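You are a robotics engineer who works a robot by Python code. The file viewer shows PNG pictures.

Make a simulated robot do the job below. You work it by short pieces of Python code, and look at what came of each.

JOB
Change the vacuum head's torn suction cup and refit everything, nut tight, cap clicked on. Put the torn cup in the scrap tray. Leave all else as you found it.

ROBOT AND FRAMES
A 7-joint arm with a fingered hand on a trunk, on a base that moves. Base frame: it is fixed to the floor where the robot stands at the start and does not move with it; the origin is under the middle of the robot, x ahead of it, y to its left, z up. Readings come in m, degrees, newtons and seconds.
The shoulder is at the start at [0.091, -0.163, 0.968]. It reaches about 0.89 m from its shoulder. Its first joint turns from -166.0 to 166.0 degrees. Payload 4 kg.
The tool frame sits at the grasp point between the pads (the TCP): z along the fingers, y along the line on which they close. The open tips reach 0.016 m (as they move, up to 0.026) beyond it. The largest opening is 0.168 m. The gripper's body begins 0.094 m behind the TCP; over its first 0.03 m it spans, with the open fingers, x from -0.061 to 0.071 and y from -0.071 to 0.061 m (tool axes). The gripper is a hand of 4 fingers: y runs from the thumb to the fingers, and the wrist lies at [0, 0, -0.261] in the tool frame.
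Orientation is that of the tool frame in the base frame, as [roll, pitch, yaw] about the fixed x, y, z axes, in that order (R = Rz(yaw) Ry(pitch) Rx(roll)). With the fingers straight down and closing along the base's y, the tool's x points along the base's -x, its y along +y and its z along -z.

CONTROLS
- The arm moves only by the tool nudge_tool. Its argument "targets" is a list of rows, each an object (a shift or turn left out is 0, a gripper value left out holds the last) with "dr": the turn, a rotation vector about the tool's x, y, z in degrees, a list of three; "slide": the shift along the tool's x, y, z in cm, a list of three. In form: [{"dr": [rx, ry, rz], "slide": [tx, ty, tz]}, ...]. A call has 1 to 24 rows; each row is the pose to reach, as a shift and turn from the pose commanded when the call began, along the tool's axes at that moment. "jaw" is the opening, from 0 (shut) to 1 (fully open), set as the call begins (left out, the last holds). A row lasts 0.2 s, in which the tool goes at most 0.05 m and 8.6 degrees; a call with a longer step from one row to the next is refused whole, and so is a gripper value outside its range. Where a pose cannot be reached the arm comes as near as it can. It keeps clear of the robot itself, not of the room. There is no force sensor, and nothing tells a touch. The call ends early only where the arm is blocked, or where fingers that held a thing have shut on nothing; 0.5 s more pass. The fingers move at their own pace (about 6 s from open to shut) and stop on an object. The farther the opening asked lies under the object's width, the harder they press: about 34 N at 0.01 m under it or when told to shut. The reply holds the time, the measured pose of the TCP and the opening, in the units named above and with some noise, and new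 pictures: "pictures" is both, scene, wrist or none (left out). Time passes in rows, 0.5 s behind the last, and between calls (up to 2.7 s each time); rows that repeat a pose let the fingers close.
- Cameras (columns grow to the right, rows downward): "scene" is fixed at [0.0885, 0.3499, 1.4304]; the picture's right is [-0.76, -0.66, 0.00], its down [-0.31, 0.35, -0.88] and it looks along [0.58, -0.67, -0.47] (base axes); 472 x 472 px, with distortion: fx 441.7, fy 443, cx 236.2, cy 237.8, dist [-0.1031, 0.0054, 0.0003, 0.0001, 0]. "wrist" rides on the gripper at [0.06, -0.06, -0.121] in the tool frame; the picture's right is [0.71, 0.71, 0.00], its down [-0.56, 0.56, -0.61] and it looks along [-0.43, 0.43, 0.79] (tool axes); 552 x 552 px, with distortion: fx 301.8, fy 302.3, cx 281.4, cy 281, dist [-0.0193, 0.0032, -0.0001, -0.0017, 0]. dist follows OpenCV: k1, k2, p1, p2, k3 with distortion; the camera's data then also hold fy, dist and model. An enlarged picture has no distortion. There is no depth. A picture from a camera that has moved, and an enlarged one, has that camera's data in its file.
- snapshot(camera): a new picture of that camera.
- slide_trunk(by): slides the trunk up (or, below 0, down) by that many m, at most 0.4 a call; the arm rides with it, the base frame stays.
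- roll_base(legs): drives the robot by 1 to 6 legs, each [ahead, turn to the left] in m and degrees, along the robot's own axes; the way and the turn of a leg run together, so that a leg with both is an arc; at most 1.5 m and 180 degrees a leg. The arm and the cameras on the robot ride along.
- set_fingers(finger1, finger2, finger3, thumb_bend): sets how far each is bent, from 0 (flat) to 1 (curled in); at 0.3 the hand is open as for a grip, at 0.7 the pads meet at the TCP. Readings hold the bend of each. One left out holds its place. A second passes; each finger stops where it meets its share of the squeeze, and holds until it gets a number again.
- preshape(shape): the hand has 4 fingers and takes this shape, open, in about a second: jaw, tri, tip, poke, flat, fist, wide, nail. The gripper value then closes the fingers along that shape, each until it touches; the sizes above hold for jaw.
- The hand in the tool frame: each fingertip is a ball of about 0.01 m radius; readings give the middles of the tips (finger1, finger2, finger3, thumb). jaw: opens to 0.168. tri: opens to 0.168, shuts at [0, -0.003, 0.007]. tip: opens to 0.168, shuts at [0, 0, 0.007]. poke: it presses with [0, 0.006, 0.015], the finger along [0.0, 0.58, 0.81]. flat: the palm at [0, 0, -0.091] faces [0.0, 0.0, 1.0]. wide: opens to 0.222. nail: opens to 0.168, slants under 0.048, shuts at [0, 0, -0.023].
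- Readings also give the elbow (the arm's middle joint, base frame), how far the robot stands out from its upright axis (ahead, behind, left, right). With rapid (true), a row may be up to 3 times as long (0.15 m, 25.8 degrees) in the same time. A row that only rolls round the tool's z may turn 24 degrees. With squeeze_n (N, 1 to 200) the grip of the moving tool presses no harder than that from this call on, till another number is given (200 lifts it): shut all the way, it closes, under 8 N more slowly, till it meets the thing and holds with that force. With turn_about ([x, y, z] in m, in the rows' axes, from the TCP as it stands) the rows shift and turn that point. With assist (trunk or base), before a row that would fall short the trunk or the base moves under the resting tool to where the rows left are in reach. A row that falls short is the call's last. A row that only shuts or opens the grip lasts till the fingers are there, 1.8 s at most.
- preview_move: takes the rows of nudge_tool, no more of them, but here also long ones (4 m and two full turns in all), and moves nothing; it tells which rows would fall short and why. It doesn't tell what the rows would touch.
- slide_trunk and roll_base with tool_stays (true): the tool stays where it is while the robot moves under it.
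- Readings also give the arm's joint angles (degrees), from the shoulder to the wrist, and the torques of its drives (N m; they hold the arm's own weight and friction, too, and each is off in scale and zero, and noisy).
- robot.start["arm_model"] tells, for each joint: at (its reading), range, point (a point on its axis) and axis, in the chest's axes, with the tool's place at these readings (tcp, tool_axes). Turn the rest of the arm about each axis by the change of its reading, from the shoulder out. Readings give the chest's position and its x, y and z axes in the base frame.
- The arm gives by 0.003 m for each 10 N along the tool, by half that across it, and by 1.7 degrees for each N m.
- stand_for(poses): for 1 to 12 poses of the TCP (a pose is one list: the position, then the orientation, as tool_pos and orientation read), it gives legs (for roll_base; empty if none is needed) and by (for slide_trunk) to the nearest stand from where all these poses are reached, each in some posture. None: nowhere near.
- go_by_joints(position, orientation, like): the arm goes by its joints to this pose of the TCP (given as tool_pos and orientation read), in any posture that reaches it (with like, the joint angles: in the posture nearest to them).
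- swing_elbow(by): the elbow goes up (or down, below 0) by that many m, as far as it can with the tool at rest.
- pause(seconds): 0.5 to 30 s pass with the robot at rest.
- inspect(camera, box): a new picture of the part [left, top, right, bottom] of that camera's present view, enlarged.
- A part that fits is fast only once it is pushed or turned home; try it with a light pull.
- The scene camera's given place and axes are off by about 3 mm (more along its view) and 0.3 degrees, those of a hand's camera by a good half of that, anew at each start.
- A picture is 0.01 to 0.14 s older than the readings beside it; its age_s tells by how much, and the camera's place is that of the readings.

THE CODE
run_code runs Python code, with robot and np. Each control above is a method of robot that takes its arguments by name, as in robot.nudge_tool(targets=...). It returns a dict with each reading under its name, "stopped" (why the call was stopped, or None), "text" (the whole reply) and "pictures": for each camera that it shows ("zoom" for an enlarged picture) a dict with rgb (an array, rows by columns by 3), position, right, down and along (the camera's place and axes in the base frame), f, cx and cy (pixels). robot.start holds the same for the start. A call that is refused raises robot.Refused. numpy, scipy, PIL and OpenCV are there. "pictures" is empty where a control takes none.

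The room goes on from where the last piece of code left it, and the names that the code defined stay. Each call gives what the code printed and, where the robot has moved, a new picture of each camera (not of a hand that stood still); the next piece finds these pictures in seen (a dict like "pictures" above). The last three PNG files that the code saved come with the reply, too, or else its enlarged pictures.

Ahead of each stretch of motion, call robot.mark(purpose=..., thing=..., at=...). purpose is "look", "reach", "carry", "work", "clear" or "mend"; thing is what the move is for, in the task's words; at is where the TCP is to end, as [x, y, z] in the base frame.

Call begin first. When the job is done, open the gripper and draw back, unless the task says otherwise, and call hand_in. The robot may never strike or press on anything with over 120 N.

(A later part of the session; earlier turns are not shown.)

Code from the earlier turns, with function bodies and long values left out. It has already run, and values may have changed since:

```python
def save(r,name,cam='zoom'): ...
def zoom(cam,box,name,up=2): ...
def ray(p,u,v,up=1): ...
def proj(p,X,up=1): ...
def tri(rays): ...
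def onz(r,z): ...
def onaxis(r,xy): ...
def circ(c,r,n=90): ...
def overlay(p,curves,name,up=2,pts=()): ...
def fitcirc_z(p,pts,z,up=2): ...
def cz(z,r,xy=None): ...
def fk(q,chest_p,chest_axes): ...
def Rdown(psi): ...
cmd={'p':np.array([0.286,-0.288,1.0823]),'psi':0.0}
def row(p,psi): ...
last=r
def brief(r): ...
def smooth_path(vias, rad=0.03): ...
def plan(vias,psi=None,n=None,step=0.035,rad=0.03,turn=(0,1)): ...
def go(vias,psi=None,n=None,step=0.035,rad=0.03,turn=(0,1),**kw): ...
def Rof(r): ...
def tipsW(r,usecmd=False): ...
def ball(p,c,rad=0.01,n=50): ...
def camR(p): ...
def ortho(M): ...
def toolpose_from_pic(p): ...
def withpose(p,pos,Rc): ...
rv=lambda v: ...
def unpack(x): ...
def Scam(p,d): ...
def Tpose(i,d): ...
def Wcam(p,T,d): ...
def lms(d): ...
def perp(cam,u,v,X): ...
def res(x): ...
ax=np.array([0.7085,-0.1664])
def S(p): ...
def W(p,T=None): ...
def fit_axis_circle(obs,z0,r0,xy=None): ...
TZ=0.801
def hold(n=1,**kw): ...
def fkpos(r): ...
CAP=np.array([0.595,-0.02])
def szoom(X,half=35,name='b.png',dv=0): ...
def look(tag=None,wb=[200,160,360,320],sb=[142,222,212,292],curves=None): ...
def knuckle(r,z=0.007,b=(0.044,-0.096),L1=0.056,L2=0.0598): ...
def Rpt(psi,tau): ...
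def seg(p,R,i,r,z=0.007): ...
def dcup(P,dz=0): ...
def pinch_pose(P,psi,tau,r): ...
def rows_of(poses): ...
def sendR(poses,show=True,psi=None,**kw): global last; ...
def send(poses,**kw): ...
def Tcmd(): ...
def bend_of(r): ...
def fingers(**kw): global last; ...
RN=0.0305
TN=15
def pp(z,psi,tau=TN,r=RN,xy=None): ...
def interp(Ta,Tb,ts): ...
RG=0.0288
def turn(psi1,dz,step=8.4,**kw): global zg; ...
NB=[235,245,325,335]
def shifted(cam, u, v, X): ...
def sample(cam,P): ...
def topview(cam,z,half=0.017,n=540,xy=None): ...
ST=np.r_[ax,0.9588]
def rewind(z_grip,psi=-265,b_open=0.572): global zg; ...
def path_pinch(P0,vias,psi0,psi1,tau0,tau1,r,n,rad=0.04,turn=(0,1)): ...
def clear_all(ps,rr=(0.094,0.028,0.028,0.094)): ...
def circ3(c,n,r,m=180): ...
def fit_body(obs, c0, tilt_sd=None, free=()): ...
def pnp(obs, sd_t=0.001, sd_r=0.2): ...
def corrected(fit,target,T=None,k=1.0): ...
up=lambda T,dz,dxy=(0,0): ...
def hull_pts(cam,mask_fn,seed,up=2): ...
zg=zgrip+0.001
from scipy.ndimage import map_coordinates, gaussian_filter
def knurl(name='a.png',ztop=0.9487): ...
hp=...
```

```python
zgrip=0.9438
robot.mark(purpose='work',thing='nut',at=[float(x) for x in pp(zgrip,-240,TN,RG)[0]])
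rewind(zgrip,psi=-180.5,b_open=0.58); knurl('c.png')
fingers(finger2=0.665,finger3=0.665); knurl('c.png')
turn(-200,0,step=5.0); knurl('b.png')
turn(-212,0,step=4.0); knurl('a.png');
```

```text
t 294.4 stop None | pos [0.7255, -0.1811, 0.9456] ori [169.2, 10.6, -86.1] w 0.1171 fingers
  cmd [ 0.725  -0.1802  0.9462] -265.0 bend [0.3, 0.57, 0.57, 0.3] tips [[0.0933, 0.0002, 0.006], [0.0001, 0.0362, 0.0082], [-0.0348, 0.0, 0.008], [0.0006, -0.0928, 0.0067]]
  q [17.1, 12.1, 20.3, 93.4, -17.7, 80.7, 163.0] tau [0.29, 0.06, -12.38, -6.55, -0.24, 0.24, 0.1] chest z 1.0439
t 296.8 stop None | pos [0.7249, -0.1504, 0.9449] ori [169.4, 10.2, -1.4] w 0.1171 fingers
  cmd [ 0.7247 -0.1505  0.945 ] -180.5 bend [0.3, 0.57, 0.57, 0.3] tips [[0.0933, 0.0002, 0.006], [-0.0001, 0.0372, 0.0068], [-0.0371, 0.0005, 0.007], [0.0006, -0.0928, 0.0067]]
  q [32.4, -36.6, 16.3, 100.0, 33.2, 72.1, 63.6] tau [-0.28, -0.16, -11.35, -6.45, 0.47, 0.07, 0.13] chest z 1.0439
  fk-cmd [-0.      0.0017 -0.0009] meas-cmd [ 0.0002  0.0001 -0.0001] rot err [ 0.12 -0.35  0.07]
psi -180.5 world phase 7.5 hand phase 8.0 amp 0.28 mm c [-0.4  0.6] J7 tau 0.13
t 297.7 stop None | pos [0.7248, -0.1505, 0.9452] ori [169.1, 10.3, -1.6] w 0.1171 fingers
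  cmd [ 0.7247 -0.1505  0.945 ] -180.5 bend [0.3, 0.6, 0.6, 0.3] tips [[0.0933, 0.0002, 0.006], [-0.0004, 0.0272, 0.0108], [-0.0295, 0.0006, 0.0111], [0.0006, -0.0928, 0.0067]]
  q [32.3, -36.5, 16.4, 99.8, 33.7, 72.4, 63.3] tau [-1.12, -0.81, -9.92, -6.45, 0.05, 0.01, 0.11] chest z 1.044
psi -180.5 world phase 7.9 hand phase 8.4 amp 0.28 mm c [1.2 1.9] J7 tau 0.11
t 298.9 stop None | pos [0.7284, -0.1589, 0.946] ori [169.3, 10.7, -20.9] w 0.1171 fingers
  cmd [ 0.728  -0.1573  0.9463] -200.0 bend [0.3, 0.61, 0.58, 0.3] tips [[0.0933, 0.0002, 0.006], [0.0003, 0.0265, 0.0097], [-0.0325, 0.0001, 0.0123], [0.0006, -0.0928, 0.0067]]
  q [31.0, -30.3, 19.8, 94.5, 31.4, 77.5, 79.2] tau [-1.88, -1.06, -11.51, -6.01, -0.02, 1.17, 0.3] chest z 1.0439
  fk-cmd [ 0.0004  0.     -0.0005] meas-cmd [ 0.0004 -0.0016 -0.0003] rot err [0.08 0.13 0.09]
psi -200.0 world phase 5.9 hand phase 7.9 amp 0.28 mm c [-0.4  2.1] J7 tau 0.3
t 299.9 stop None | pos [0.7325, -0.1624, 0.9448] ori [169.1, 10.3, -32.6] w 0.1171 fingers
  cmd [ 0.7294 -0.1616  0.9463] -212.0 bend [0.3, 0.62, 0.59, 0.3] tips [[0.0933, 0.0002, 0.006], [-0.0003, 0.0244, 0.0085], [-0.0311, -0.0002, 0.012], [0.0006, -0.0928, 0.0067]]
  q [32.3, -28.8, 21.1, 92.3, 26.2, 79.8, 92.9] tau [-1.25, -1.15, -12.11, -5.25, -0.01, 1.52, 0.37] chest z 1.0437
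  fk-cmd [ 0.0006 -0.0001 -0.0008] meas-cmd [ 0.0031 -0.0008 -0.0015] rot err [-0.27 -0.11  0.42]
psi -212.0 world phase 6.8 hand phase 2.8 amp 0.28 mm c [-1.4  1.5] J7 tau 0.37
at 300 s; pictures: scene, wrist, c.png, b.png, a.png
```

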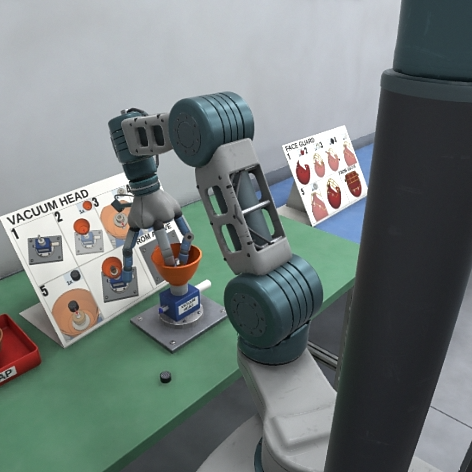

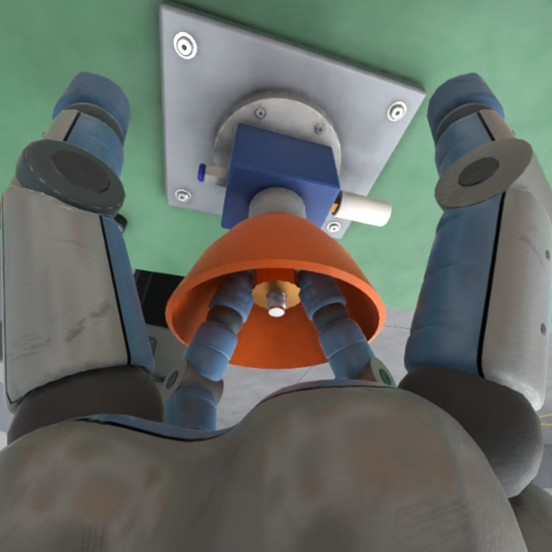

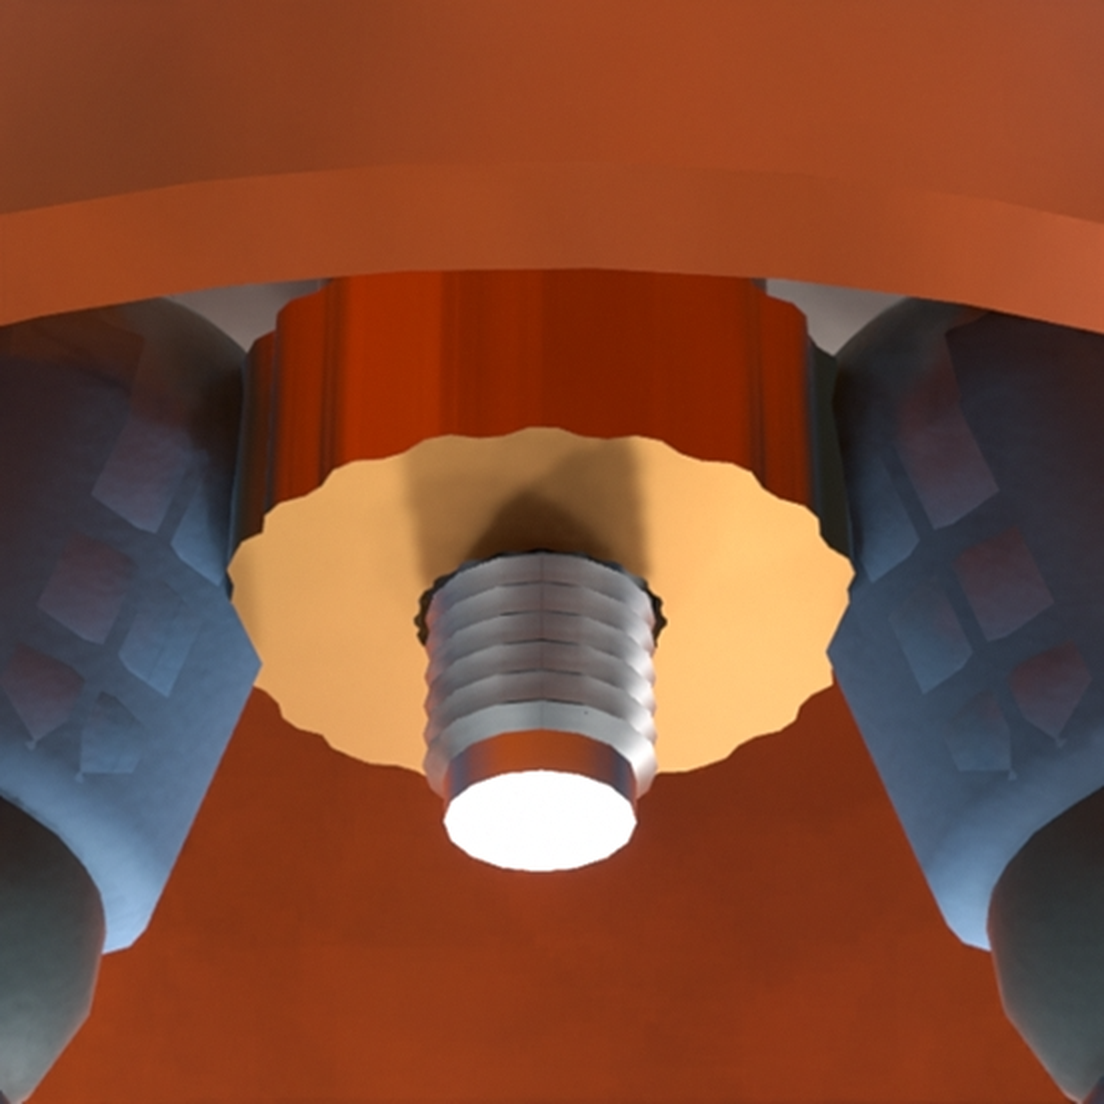

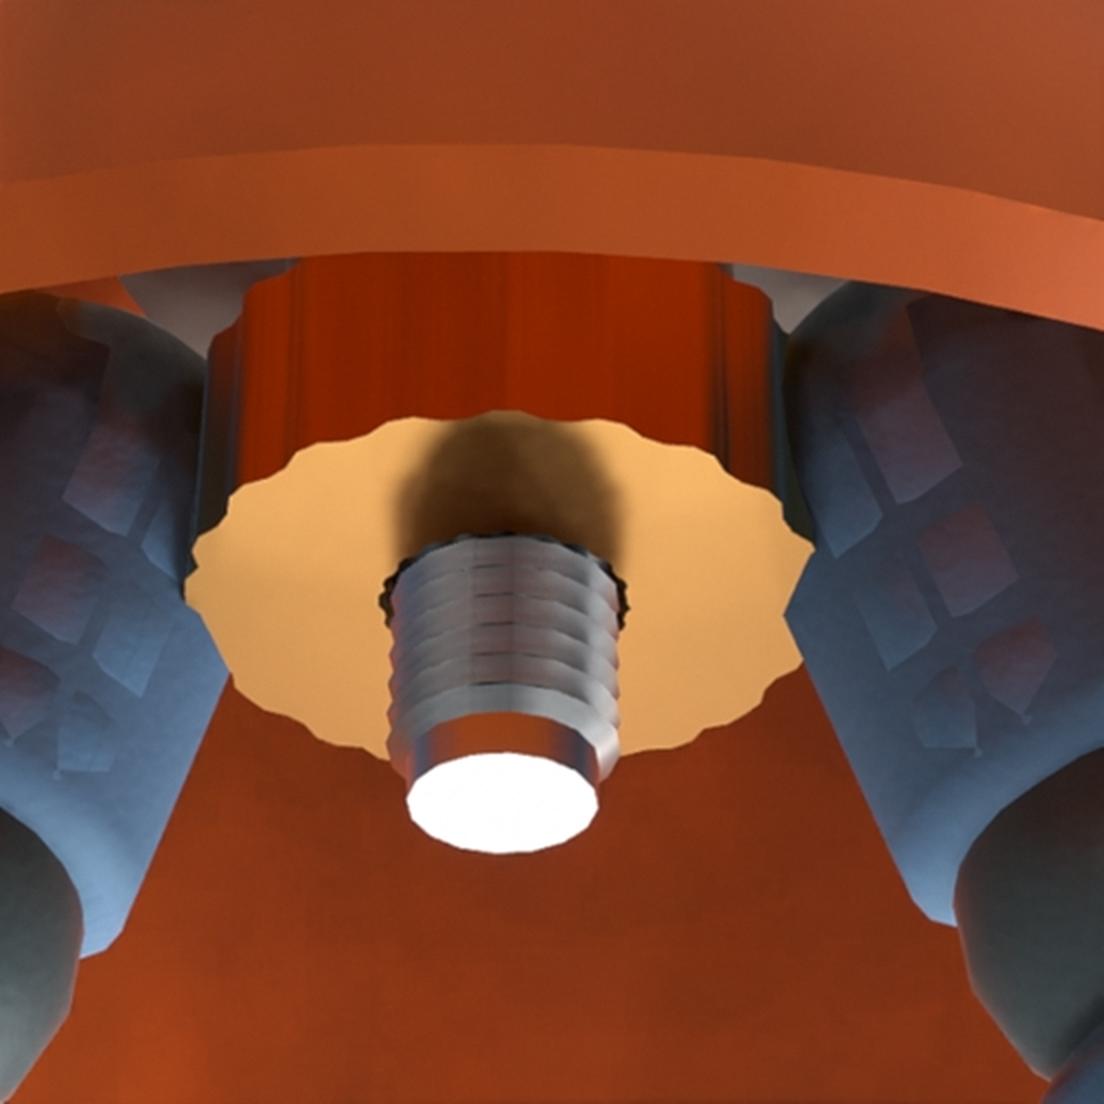

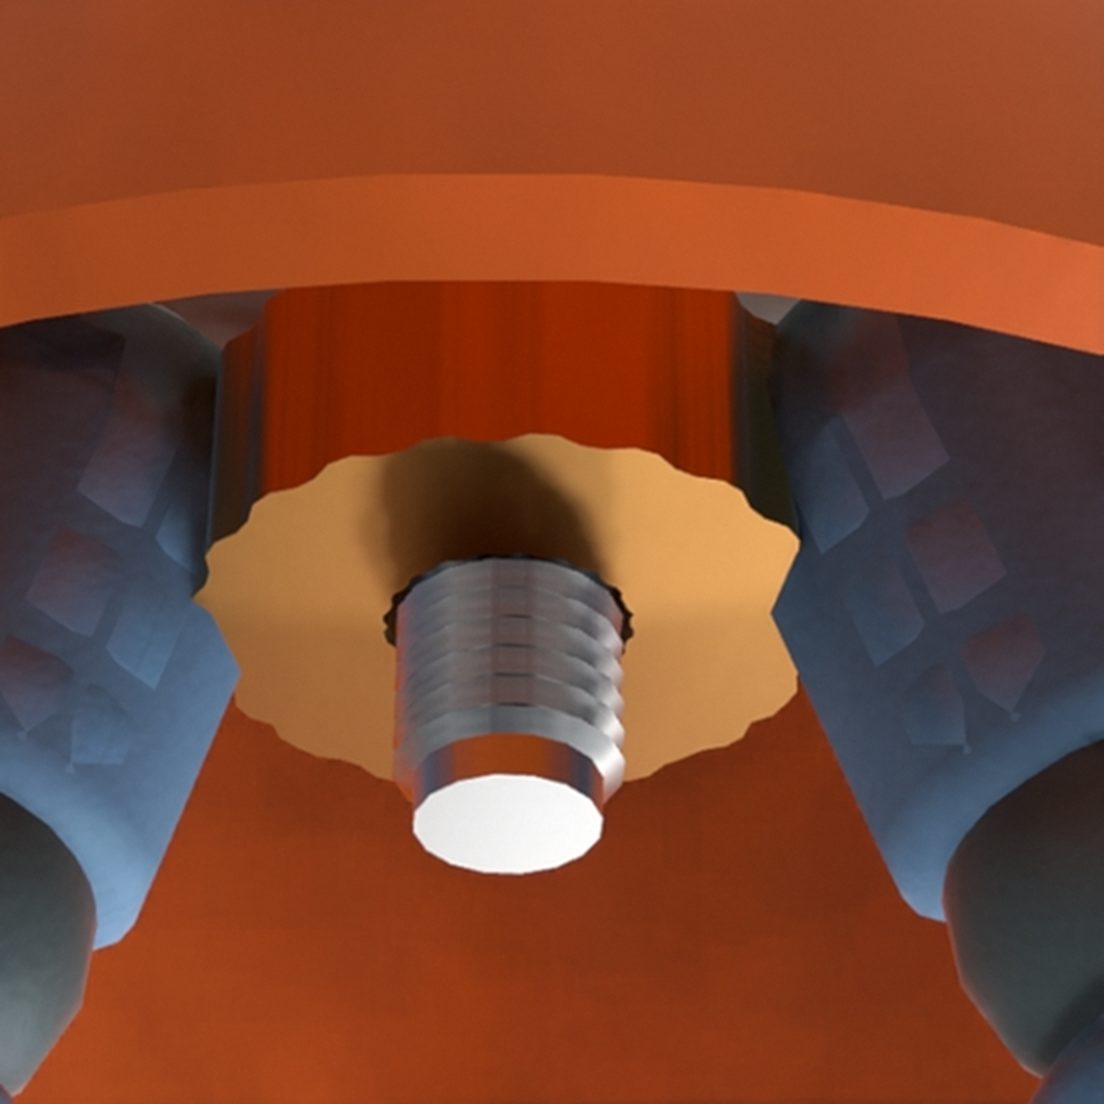

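```python
print(CAP)
P0=np.array([*ax,zg])
psA=path_pinch(P0,[[*ax,0.975],[ax[0]-0.006,ax[1]+0.008,0.998]],cmd['psi'],-200,TN,0,RN,7,rad=0.012,turn=(0.3,1))
for T in psA: print(T[0].round(4),clear_all([T],(0.094,0.037,0.037,0.094)))
print(robot.preview_move(targets=rows_of(psA+[(np.array([CAP[0],CAP[1],0.99]),Rdown(-185)),(np.array([CAP[0],CAP[1],0.8175]),Rdown(-180))]))['text'])
assert min(clear_all(psA,(0.094,0.037,0.037,0.094)))>0.012
robot.mark(purpose='clear',thing='nut',at=[float(x) for x in psA[-1][0]])
fingers(finger2=0.58,finger3=0.58); knurl('c.png')
r=sendR(psA,psi=-200.0,pictures='none'); assert not r['stopped']
robot.mark(purpose='reach',thing='cap',at=[float(CAP[0]),float(CAP[1]),0.8175])
go([[CAP[0],CAP[1],1.01],[CAP[0],CAP[1],0.845]],psi=-180,n=14,rad=0.06,jaw=0.21,pictures='none')
w=zoom('wrist',[210,170,350,310],'a.png'); Ww=W(w,Tcmd())
cv=[cz(TZ+0.0127,0.0104,CAP[:2]),cz(TZ,0.0104,CAP[:2])]
overlay(Ww,cv,'a.png')
s=szoom([CAP[0],CAP[1],0.82],25,'b.png'); overlay(S(s),cv,'b.png')
```

```text
[ 0.595 -0.02 ]
[ 0.7306 -0.1613  0.9492] [np.float64(0.0538), np.float64(0.0139), np.float64(0.0139), np.float64(0.0538)]
[ 0.7306 -0.1613  0.9584] [np.float64(0.0545), np.float64(0.0173), np.float64(0.0173), np.float64(0.0545)]
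[ 0.7302 -0.1604  0.9695] [np.float64(0.0554), np.float64(0.0209), np.float64(0.0206), np.float64(0.0555)]
[ 0.7288 -0.1582  0.9806] [np.float64(0.056), np.float64(0.0258), np.float64(0.0228), np.float64(0.0579)]
[ 0.7263 -0.1547  0.9913] [np.float64(0.0563), np.float64(0.0324), np.float64(0.0249), np.float64(0.062)]
[ 0.7235 -0.151   1.0008] [np.float64(0.0574), np.float64(0.0397), np.float64(0.029), np.float64(0.0671)]
[ 0.722  -0.1493  1.005 ] [np.float64(0.06), np.float64(0.0425), np.float64(0.0308), np.float64(0.0708)]
every row is in reach
fingertips at the last pose, as now bent (base frame): [[0.689, -0.019, 0.81], [0.596, -0.044, 0.808], [0.565, -0.019, 0.805], [0.596, 0.074, 0.81]]
t 301.2 stop None | pos [0.7298, -0.1608, 0.9468] ori [169.3, 10.4, -32.9] w 0.1171 fingers
  cmd [ 0.7294 -0.1616  0.9463] -212.0 bend [0.3, 0.57, 0.57, 0.3] tips [[0.0933, 0.0002, 0.006], [0.0, 0.036, 0.0079], [-0.0375, -0.0003, 0.0079], [0.0006, -0.0928, 0.0067]]
  q [32.2, -28.7, 20.9, 92.6, 25.5, 79.8, 93.8] tau [0.29, -0.11, -12.33, -6.81, 0.25, 0.29, 0.13] chest z 1.0436
psi -212.0 world phase 7.5 hand phase 3.5 amp 0.29 mm c [-0.3 -0.3] J7 tau 0.13
t 303.1 stop None | pos [0.7225, -0.1494, 1.0055] ori [179.9, -0.1, -19.9] w 0.1171 fingers
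  cmd [ 0.722  -0.1493  1.005 ] -200.0 bend [0.3, 0.57, 0.57, 0.3] tips [[0.0933, 0.0002, 0.006], [-0.0001, 0.0371, 0.007], [-0.0378, -0.0007, 0.0065], [0.0006, -0.0928, 0.0067]]
  q [36.1, -27.5, 2.3, 102.7, 0.5, 75.0, 100.8] tau [0.26, 0.27, -9.02, -7.71, -0.03, 0.06, 0.14] chest z 1.0436
  fk-cmd [-0.0001  0.0017 -0.0011] meas-cmd [ 0.0005 -0.0001  0.0005] rot err [-0.13 -0.06  0.1 ]
t 306.2 stop None | pos [0.5955, -0.0193, 0.8442] ori [179.8, 0.3, -0.1] w 0.0337 jaw
  cmd [ 0.595 -0.02   0.845] -180.0 bend [0.62, 0.62, 0.62, 0.62] tips [[0.0269, -0.0001, 0.0076], [0.0009, 0.0281, 0.007], [-0.0268, -0.0006, 0.0075], [0.0005, -0.0272, 0.0064]]
  q [41.5, -64.6, -2.2, 144.0, 0.0, 38.5, 113.1] tau [0.22, -0.41, -6.44, -5.27, -0.13, -0.05, 0.17] chest z 1.044
  fk-cmd [-0.0001  0.0013 -0.0012] meas-cmd [ 0.0005  0.0007 -0.0008] rot err [-0.2  0.3 -0.1]
at 306 s; pictures: scene, wrist, c.png, a.png, b.png
```

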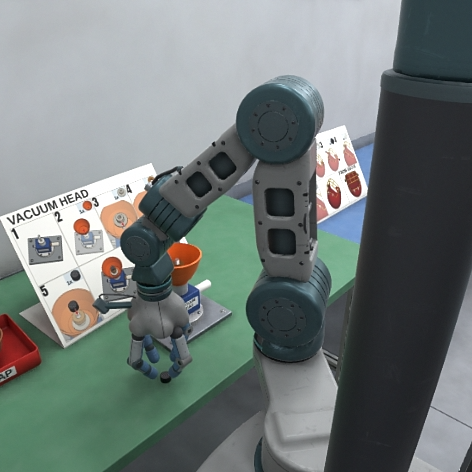

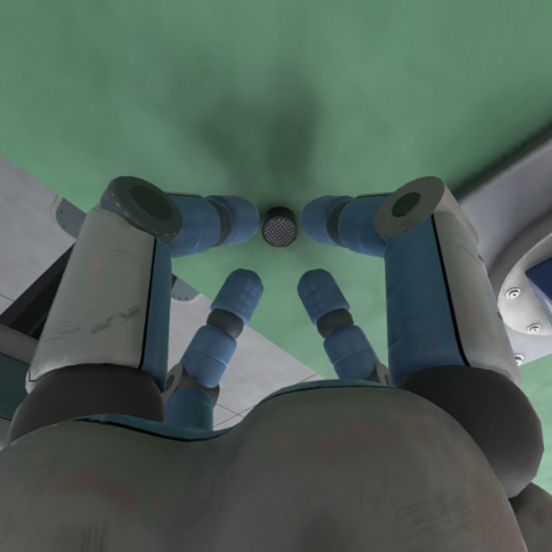

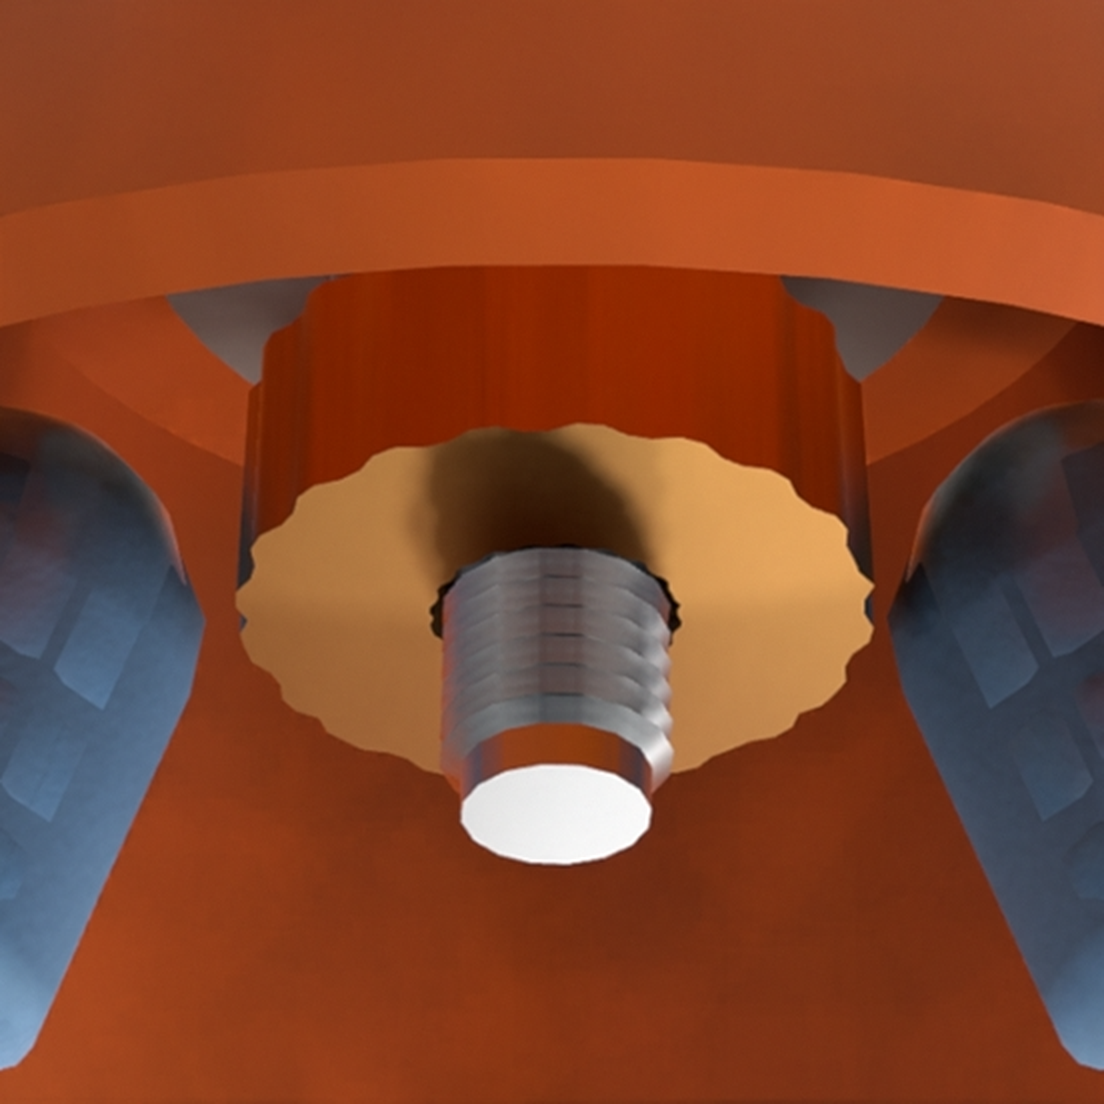

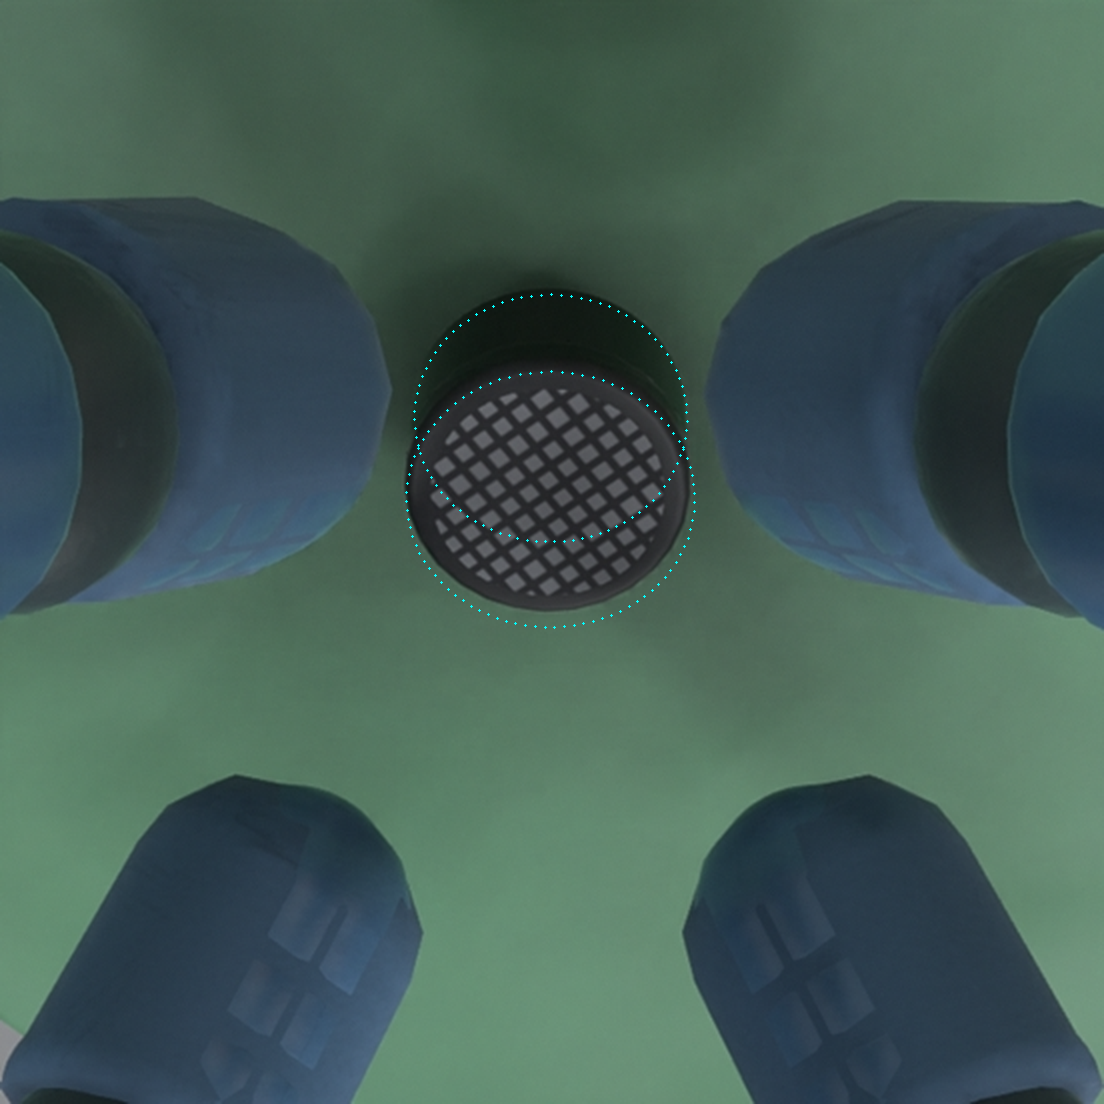

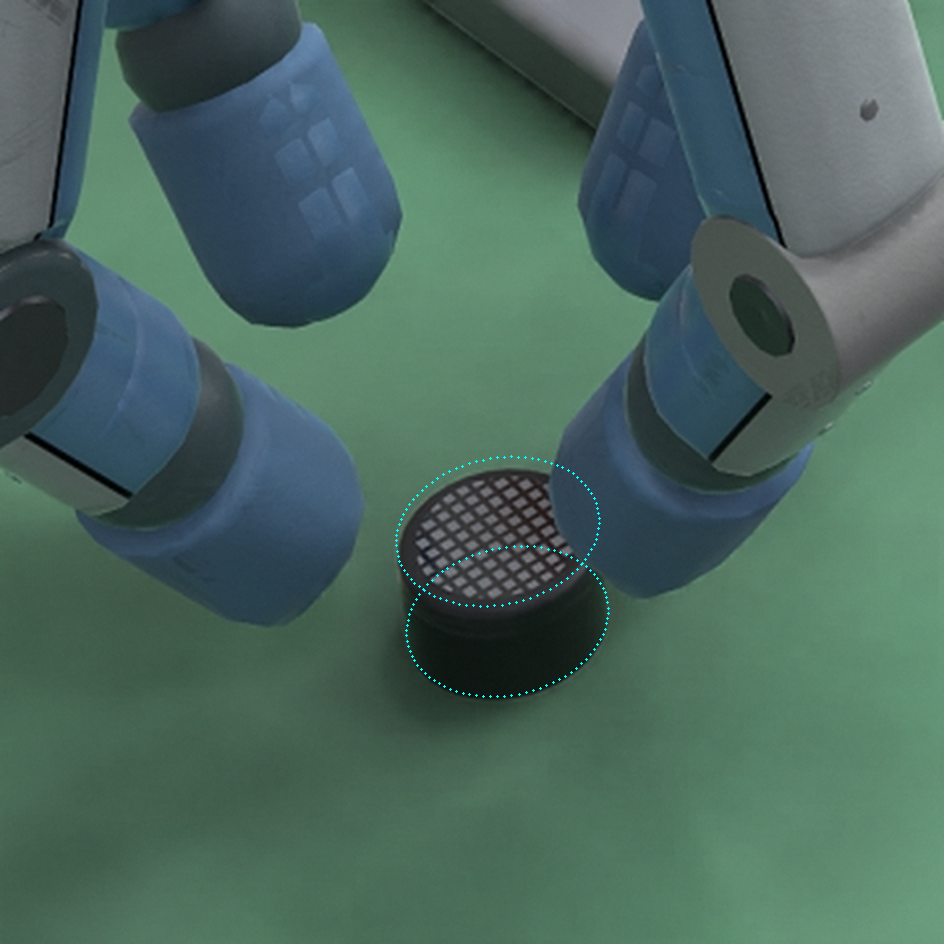

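```python
pc=np.array([0.5951,-0.0197])
send([(np.array([*pc,z]),-180.0) for z in (0.833,0.822,0.818)],pictures='none')
hold(2,jaw=0,squeeze_n=30,pictures='none')
w=zoom('wrist',[225,200,335,310],'a.png'); Ww=W(w,Tcmd())
cv=[cz(TZ+0.012,0.0104,pc),cz(TZ,0.0104,pc)]
overlay(Ww,cv,'a.png')
s=szoom([CAP[0],CAP[1],0.812],20,'b.png'); overlay(S(s),cv,'b.png')
```

```text
t 307.3 stop None | pos [0.596, -0.0199, 0.8182] ori [179.9, 0.2, -0.1] w 0.0336 jaw
  cmd [ 0.5951 -0.0197  0.818 ] -180.0 bend [0.62, 0.62, 0.62, 0.62] tips [[0.0269, -0.0001, 0.0076], [0.0009, 0.0281, 0.007], [-0.0268, -0.0006, 0.0075], [0.0005, -0.0272, 0.0064]]
  q [44.6, -68.7, 4.7, 143.3, -0.1, 32.1, 114.1] tau [0.52, 0.12, -6.7, -4.04, 0.01, 0.14, 0.1] chest z 1.044
  fk-cmd [ 0.0002  0.0023 -0.0002] meas-cmd [ 0.0009 -0.0002  0.0002] rot err [-0.1  0.2 -0.1]
t 308.6 stop None | pos [0.5959, -0.0203, 0.8179] ori [180.0, 0.1, -0.1] w 0.0155 jaw
  cmd [ 0.5951 -0.0197  0.818 ] -180.0 bend [0.67, 0.66, 0.67, 0.66] tips [[0.0158, -0.0004, 0.0074], [-0.0002, 0.017, 0.007], [-0.0165, 0.0, 0.0065], [-0.0004, -0.0151, 0.0065]]
  q [44.6, -68.7, 4.7, 143.4, 0.0, 32.0, 114.1] tau [-0.07, 0.1, -7.35, -5.0, -0.06, 0.05, 0.1] chest z 1.0439
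  fk-cmd [ 0.0001  0.0017 -0.0006] meas-cmd [ 0.0008 -0.0006 -0.0001] rot err [ 0.   0.1 -0.1]
at 309 s; pictures: scene, wrist, a.png, b.png
```

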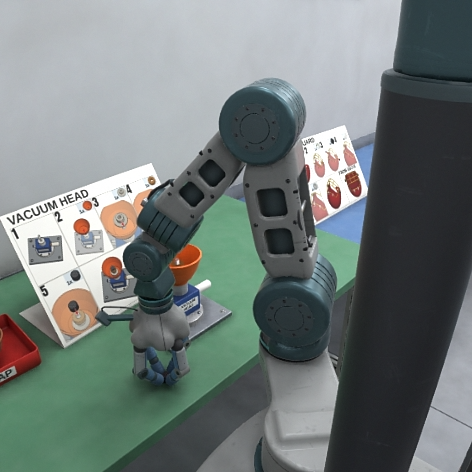

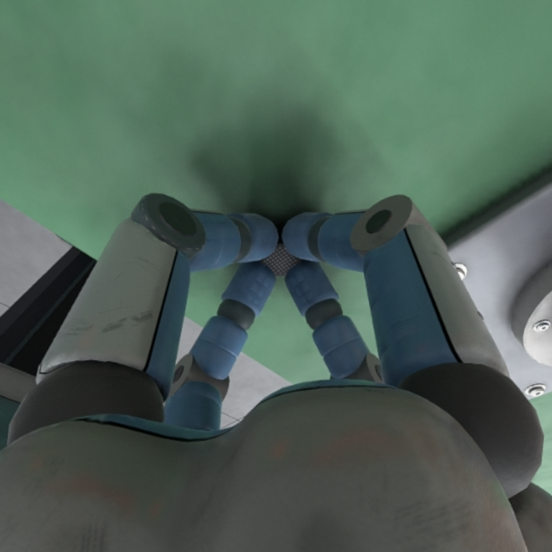

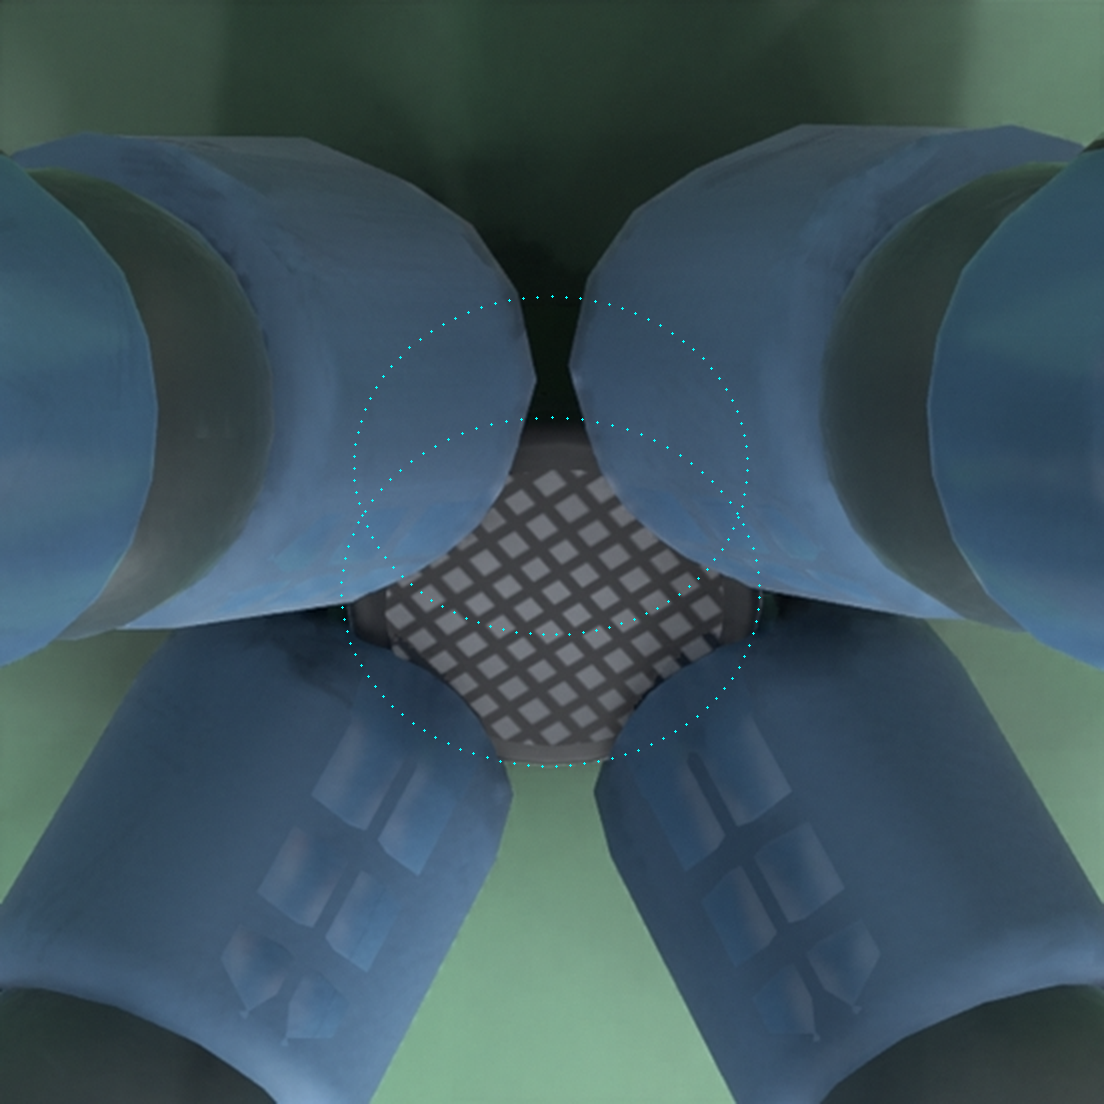

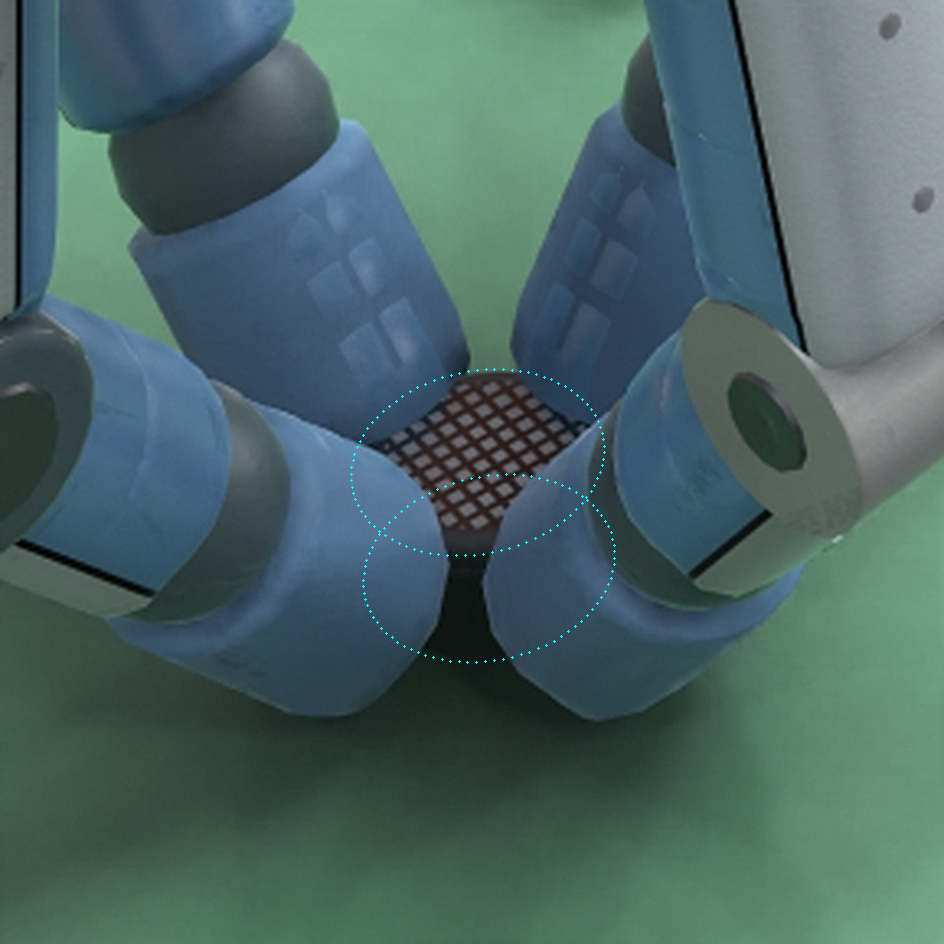

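```python
pa=ax+[-0.0003,-0.0005]
robot.mark(purpose='carry',thing='cap',at=[float(pa[0]),float(pa[1]),0.967])
go([[*pc,1.015],[*pa,1.015],[*pa,0.995]],n=15,rad=0.05,pictures='none')
w=zoom('wrist',[170,130,390,350],'a.png'); Ww=W(w,Tcmd())
z=cmd['p'][2]
cv=[cz(z-0.005,0.0104,pa),cz(0.97,0.0498),cz(0.9486,0.0138),cz(ST[2],0.004)]
overlay(Ww,cv,'a.png')
s=zoom('scene',[148,225,208,285],'b.png'); overlay(S(s),cv,'b.png')
```

```text
t 312.1 stop None | pos [0.7094, -0.1657, 0.9953] ori [-179.9, 0.1, 0.0] w 0.0155 jaw
  cmd [ 0.7082 -0.1669  0.995 ] -180.0 bend [0.67, 0.66, 0.67, 0.66] tips [[0.0151, -0.0003, 0.0061], [-0.0002, 0.017, 0.007], [-0.0165, 0.0, 0.0065], [-0.0004, -0.0151, 0.0065]]
  q [58.9, -55.1, 9.4, 96.0, -0.1, 74.7, 86.2] tau [0.64, -0.43, -10.84, -7.14, 0.14, -0.06, 0.09] chest z 1.0448
  fk-cmd [-0.0002  0.0001  0.0004] meas-cmd [0.0012 0.0012 0.0003] rot err [ 0.1  0.1 -0. ]
at 312 s; pictures: scene, wrist, a.png, b.png
```

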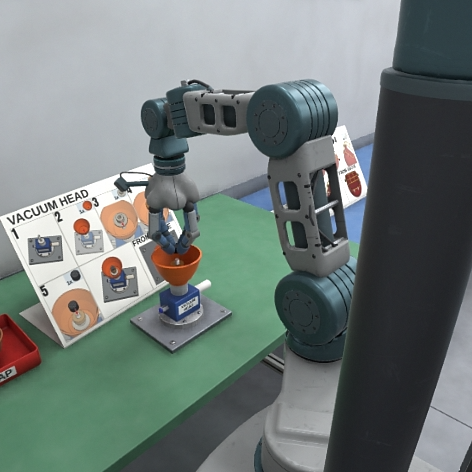

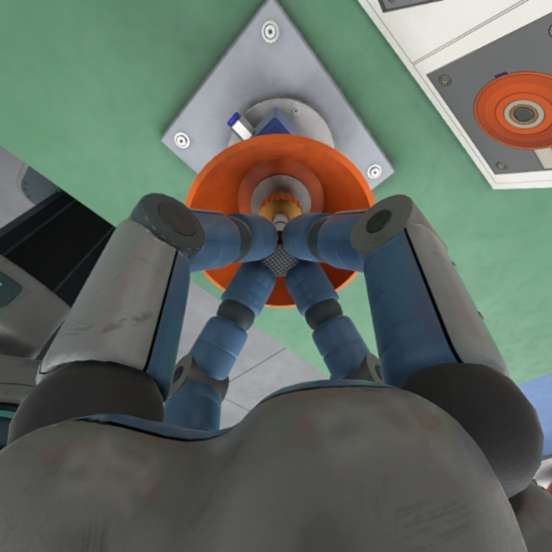

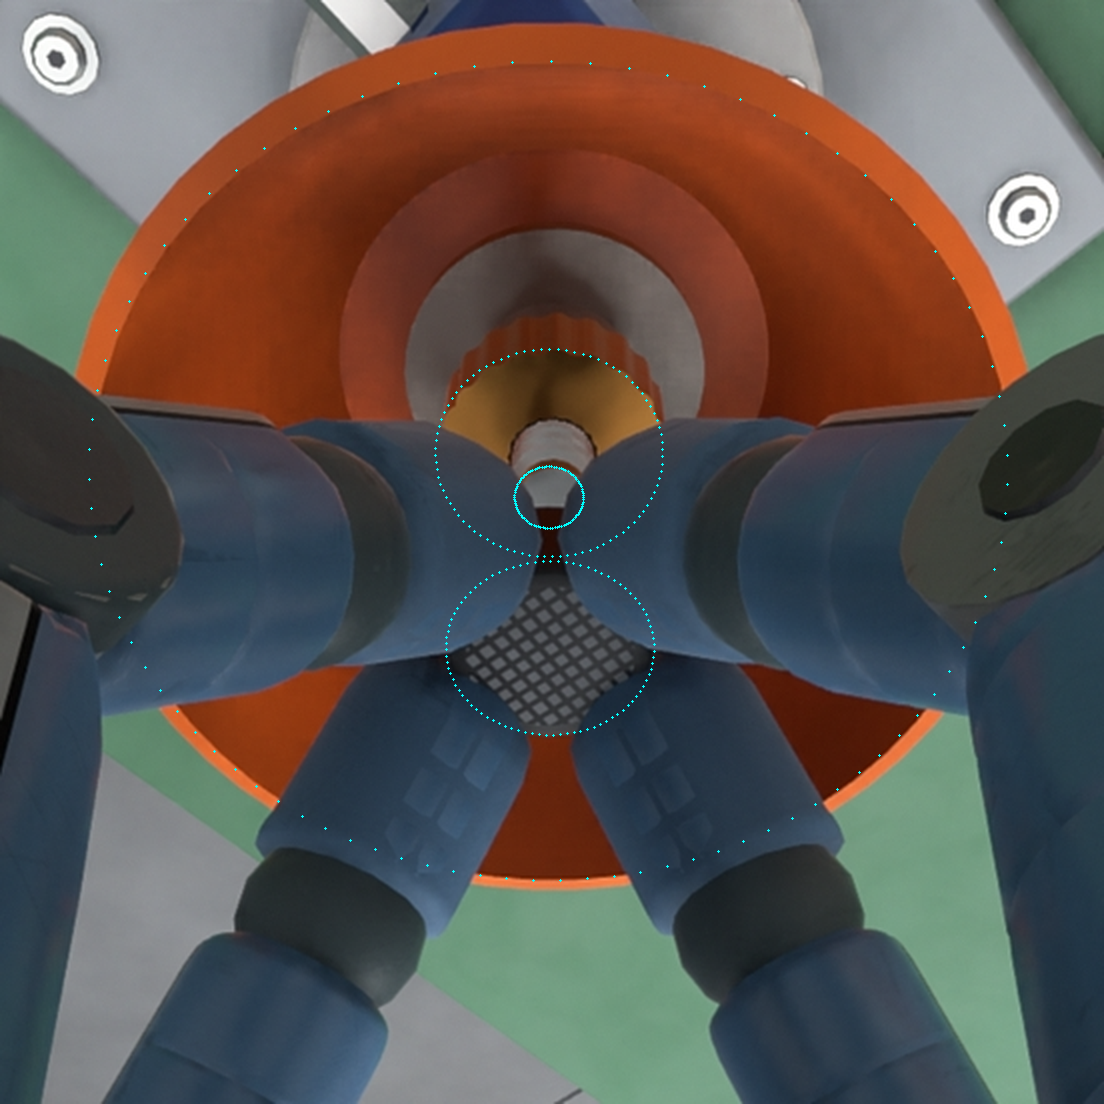

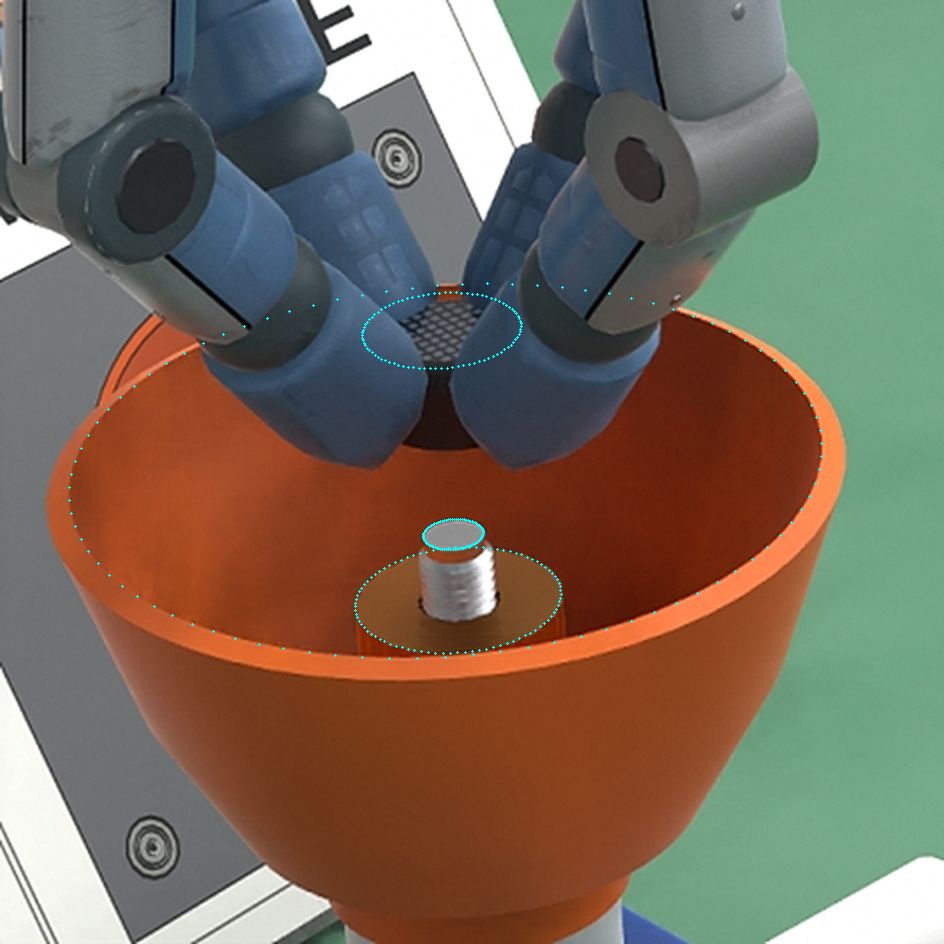

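```python
pa=ax+[0.0002,-0.0004]
r=send([(np.array([*pa,z]),-180.0) for z in (0.987,0.980,0.976,0.973,0.970,0.9678)],pictures='none')
tau_a=np.array(r['joint torques'])
w=zoom('wrist',[225,200,335,310],'a.png'); Ww=W(w,Tcmd())
z=cmd['p'][2]
cv=[cz(z-0.005,0.0104,pa),cz(0.97,0.0498),cz(0.9486,0.0138)]
overlay(Ww,cv,'a.png')
s=zoom('scene',[160,245,195,280],'b.png'); overlay(S(s),[cz(0.9625,0.0104),cz(0.950,0.0104),cz(0.9486,0.0138)],'b.png')
```

```text
t 313.8 stop None | pos [0.7106, -0.1651, 0.9695] ori [-179.9, 0.0, 0.0] w 0.0154 jaw
  cmd [ 0.7087 -0.1668  0.9678] -180.0 bend [0.67, 0.67, 0.67, 0.66] tips [[0.0151, -0.0003, 0.0061], [-0.0001, 0.0172, 0.0058], [-0.0165, 0.0, 0.0065], [-0.0001, -0.0166, 0.0055]]
  q [59.3, -55.6, 10.8, 99.6, -0.1, 69.5, 86.4] tau [1.29, 0.49, -9.46, -5.3, 0.44, 0.33, 0.11] chest z 1.0449
  fk-cmd [0.0006 0.0002 0.0011] meas-cmd [0.0019 0.0017 0.0017] rot err [ 0.1  0.  -0. ]
at 314 s; pictures: scene, wrist, a.png, b.png
```

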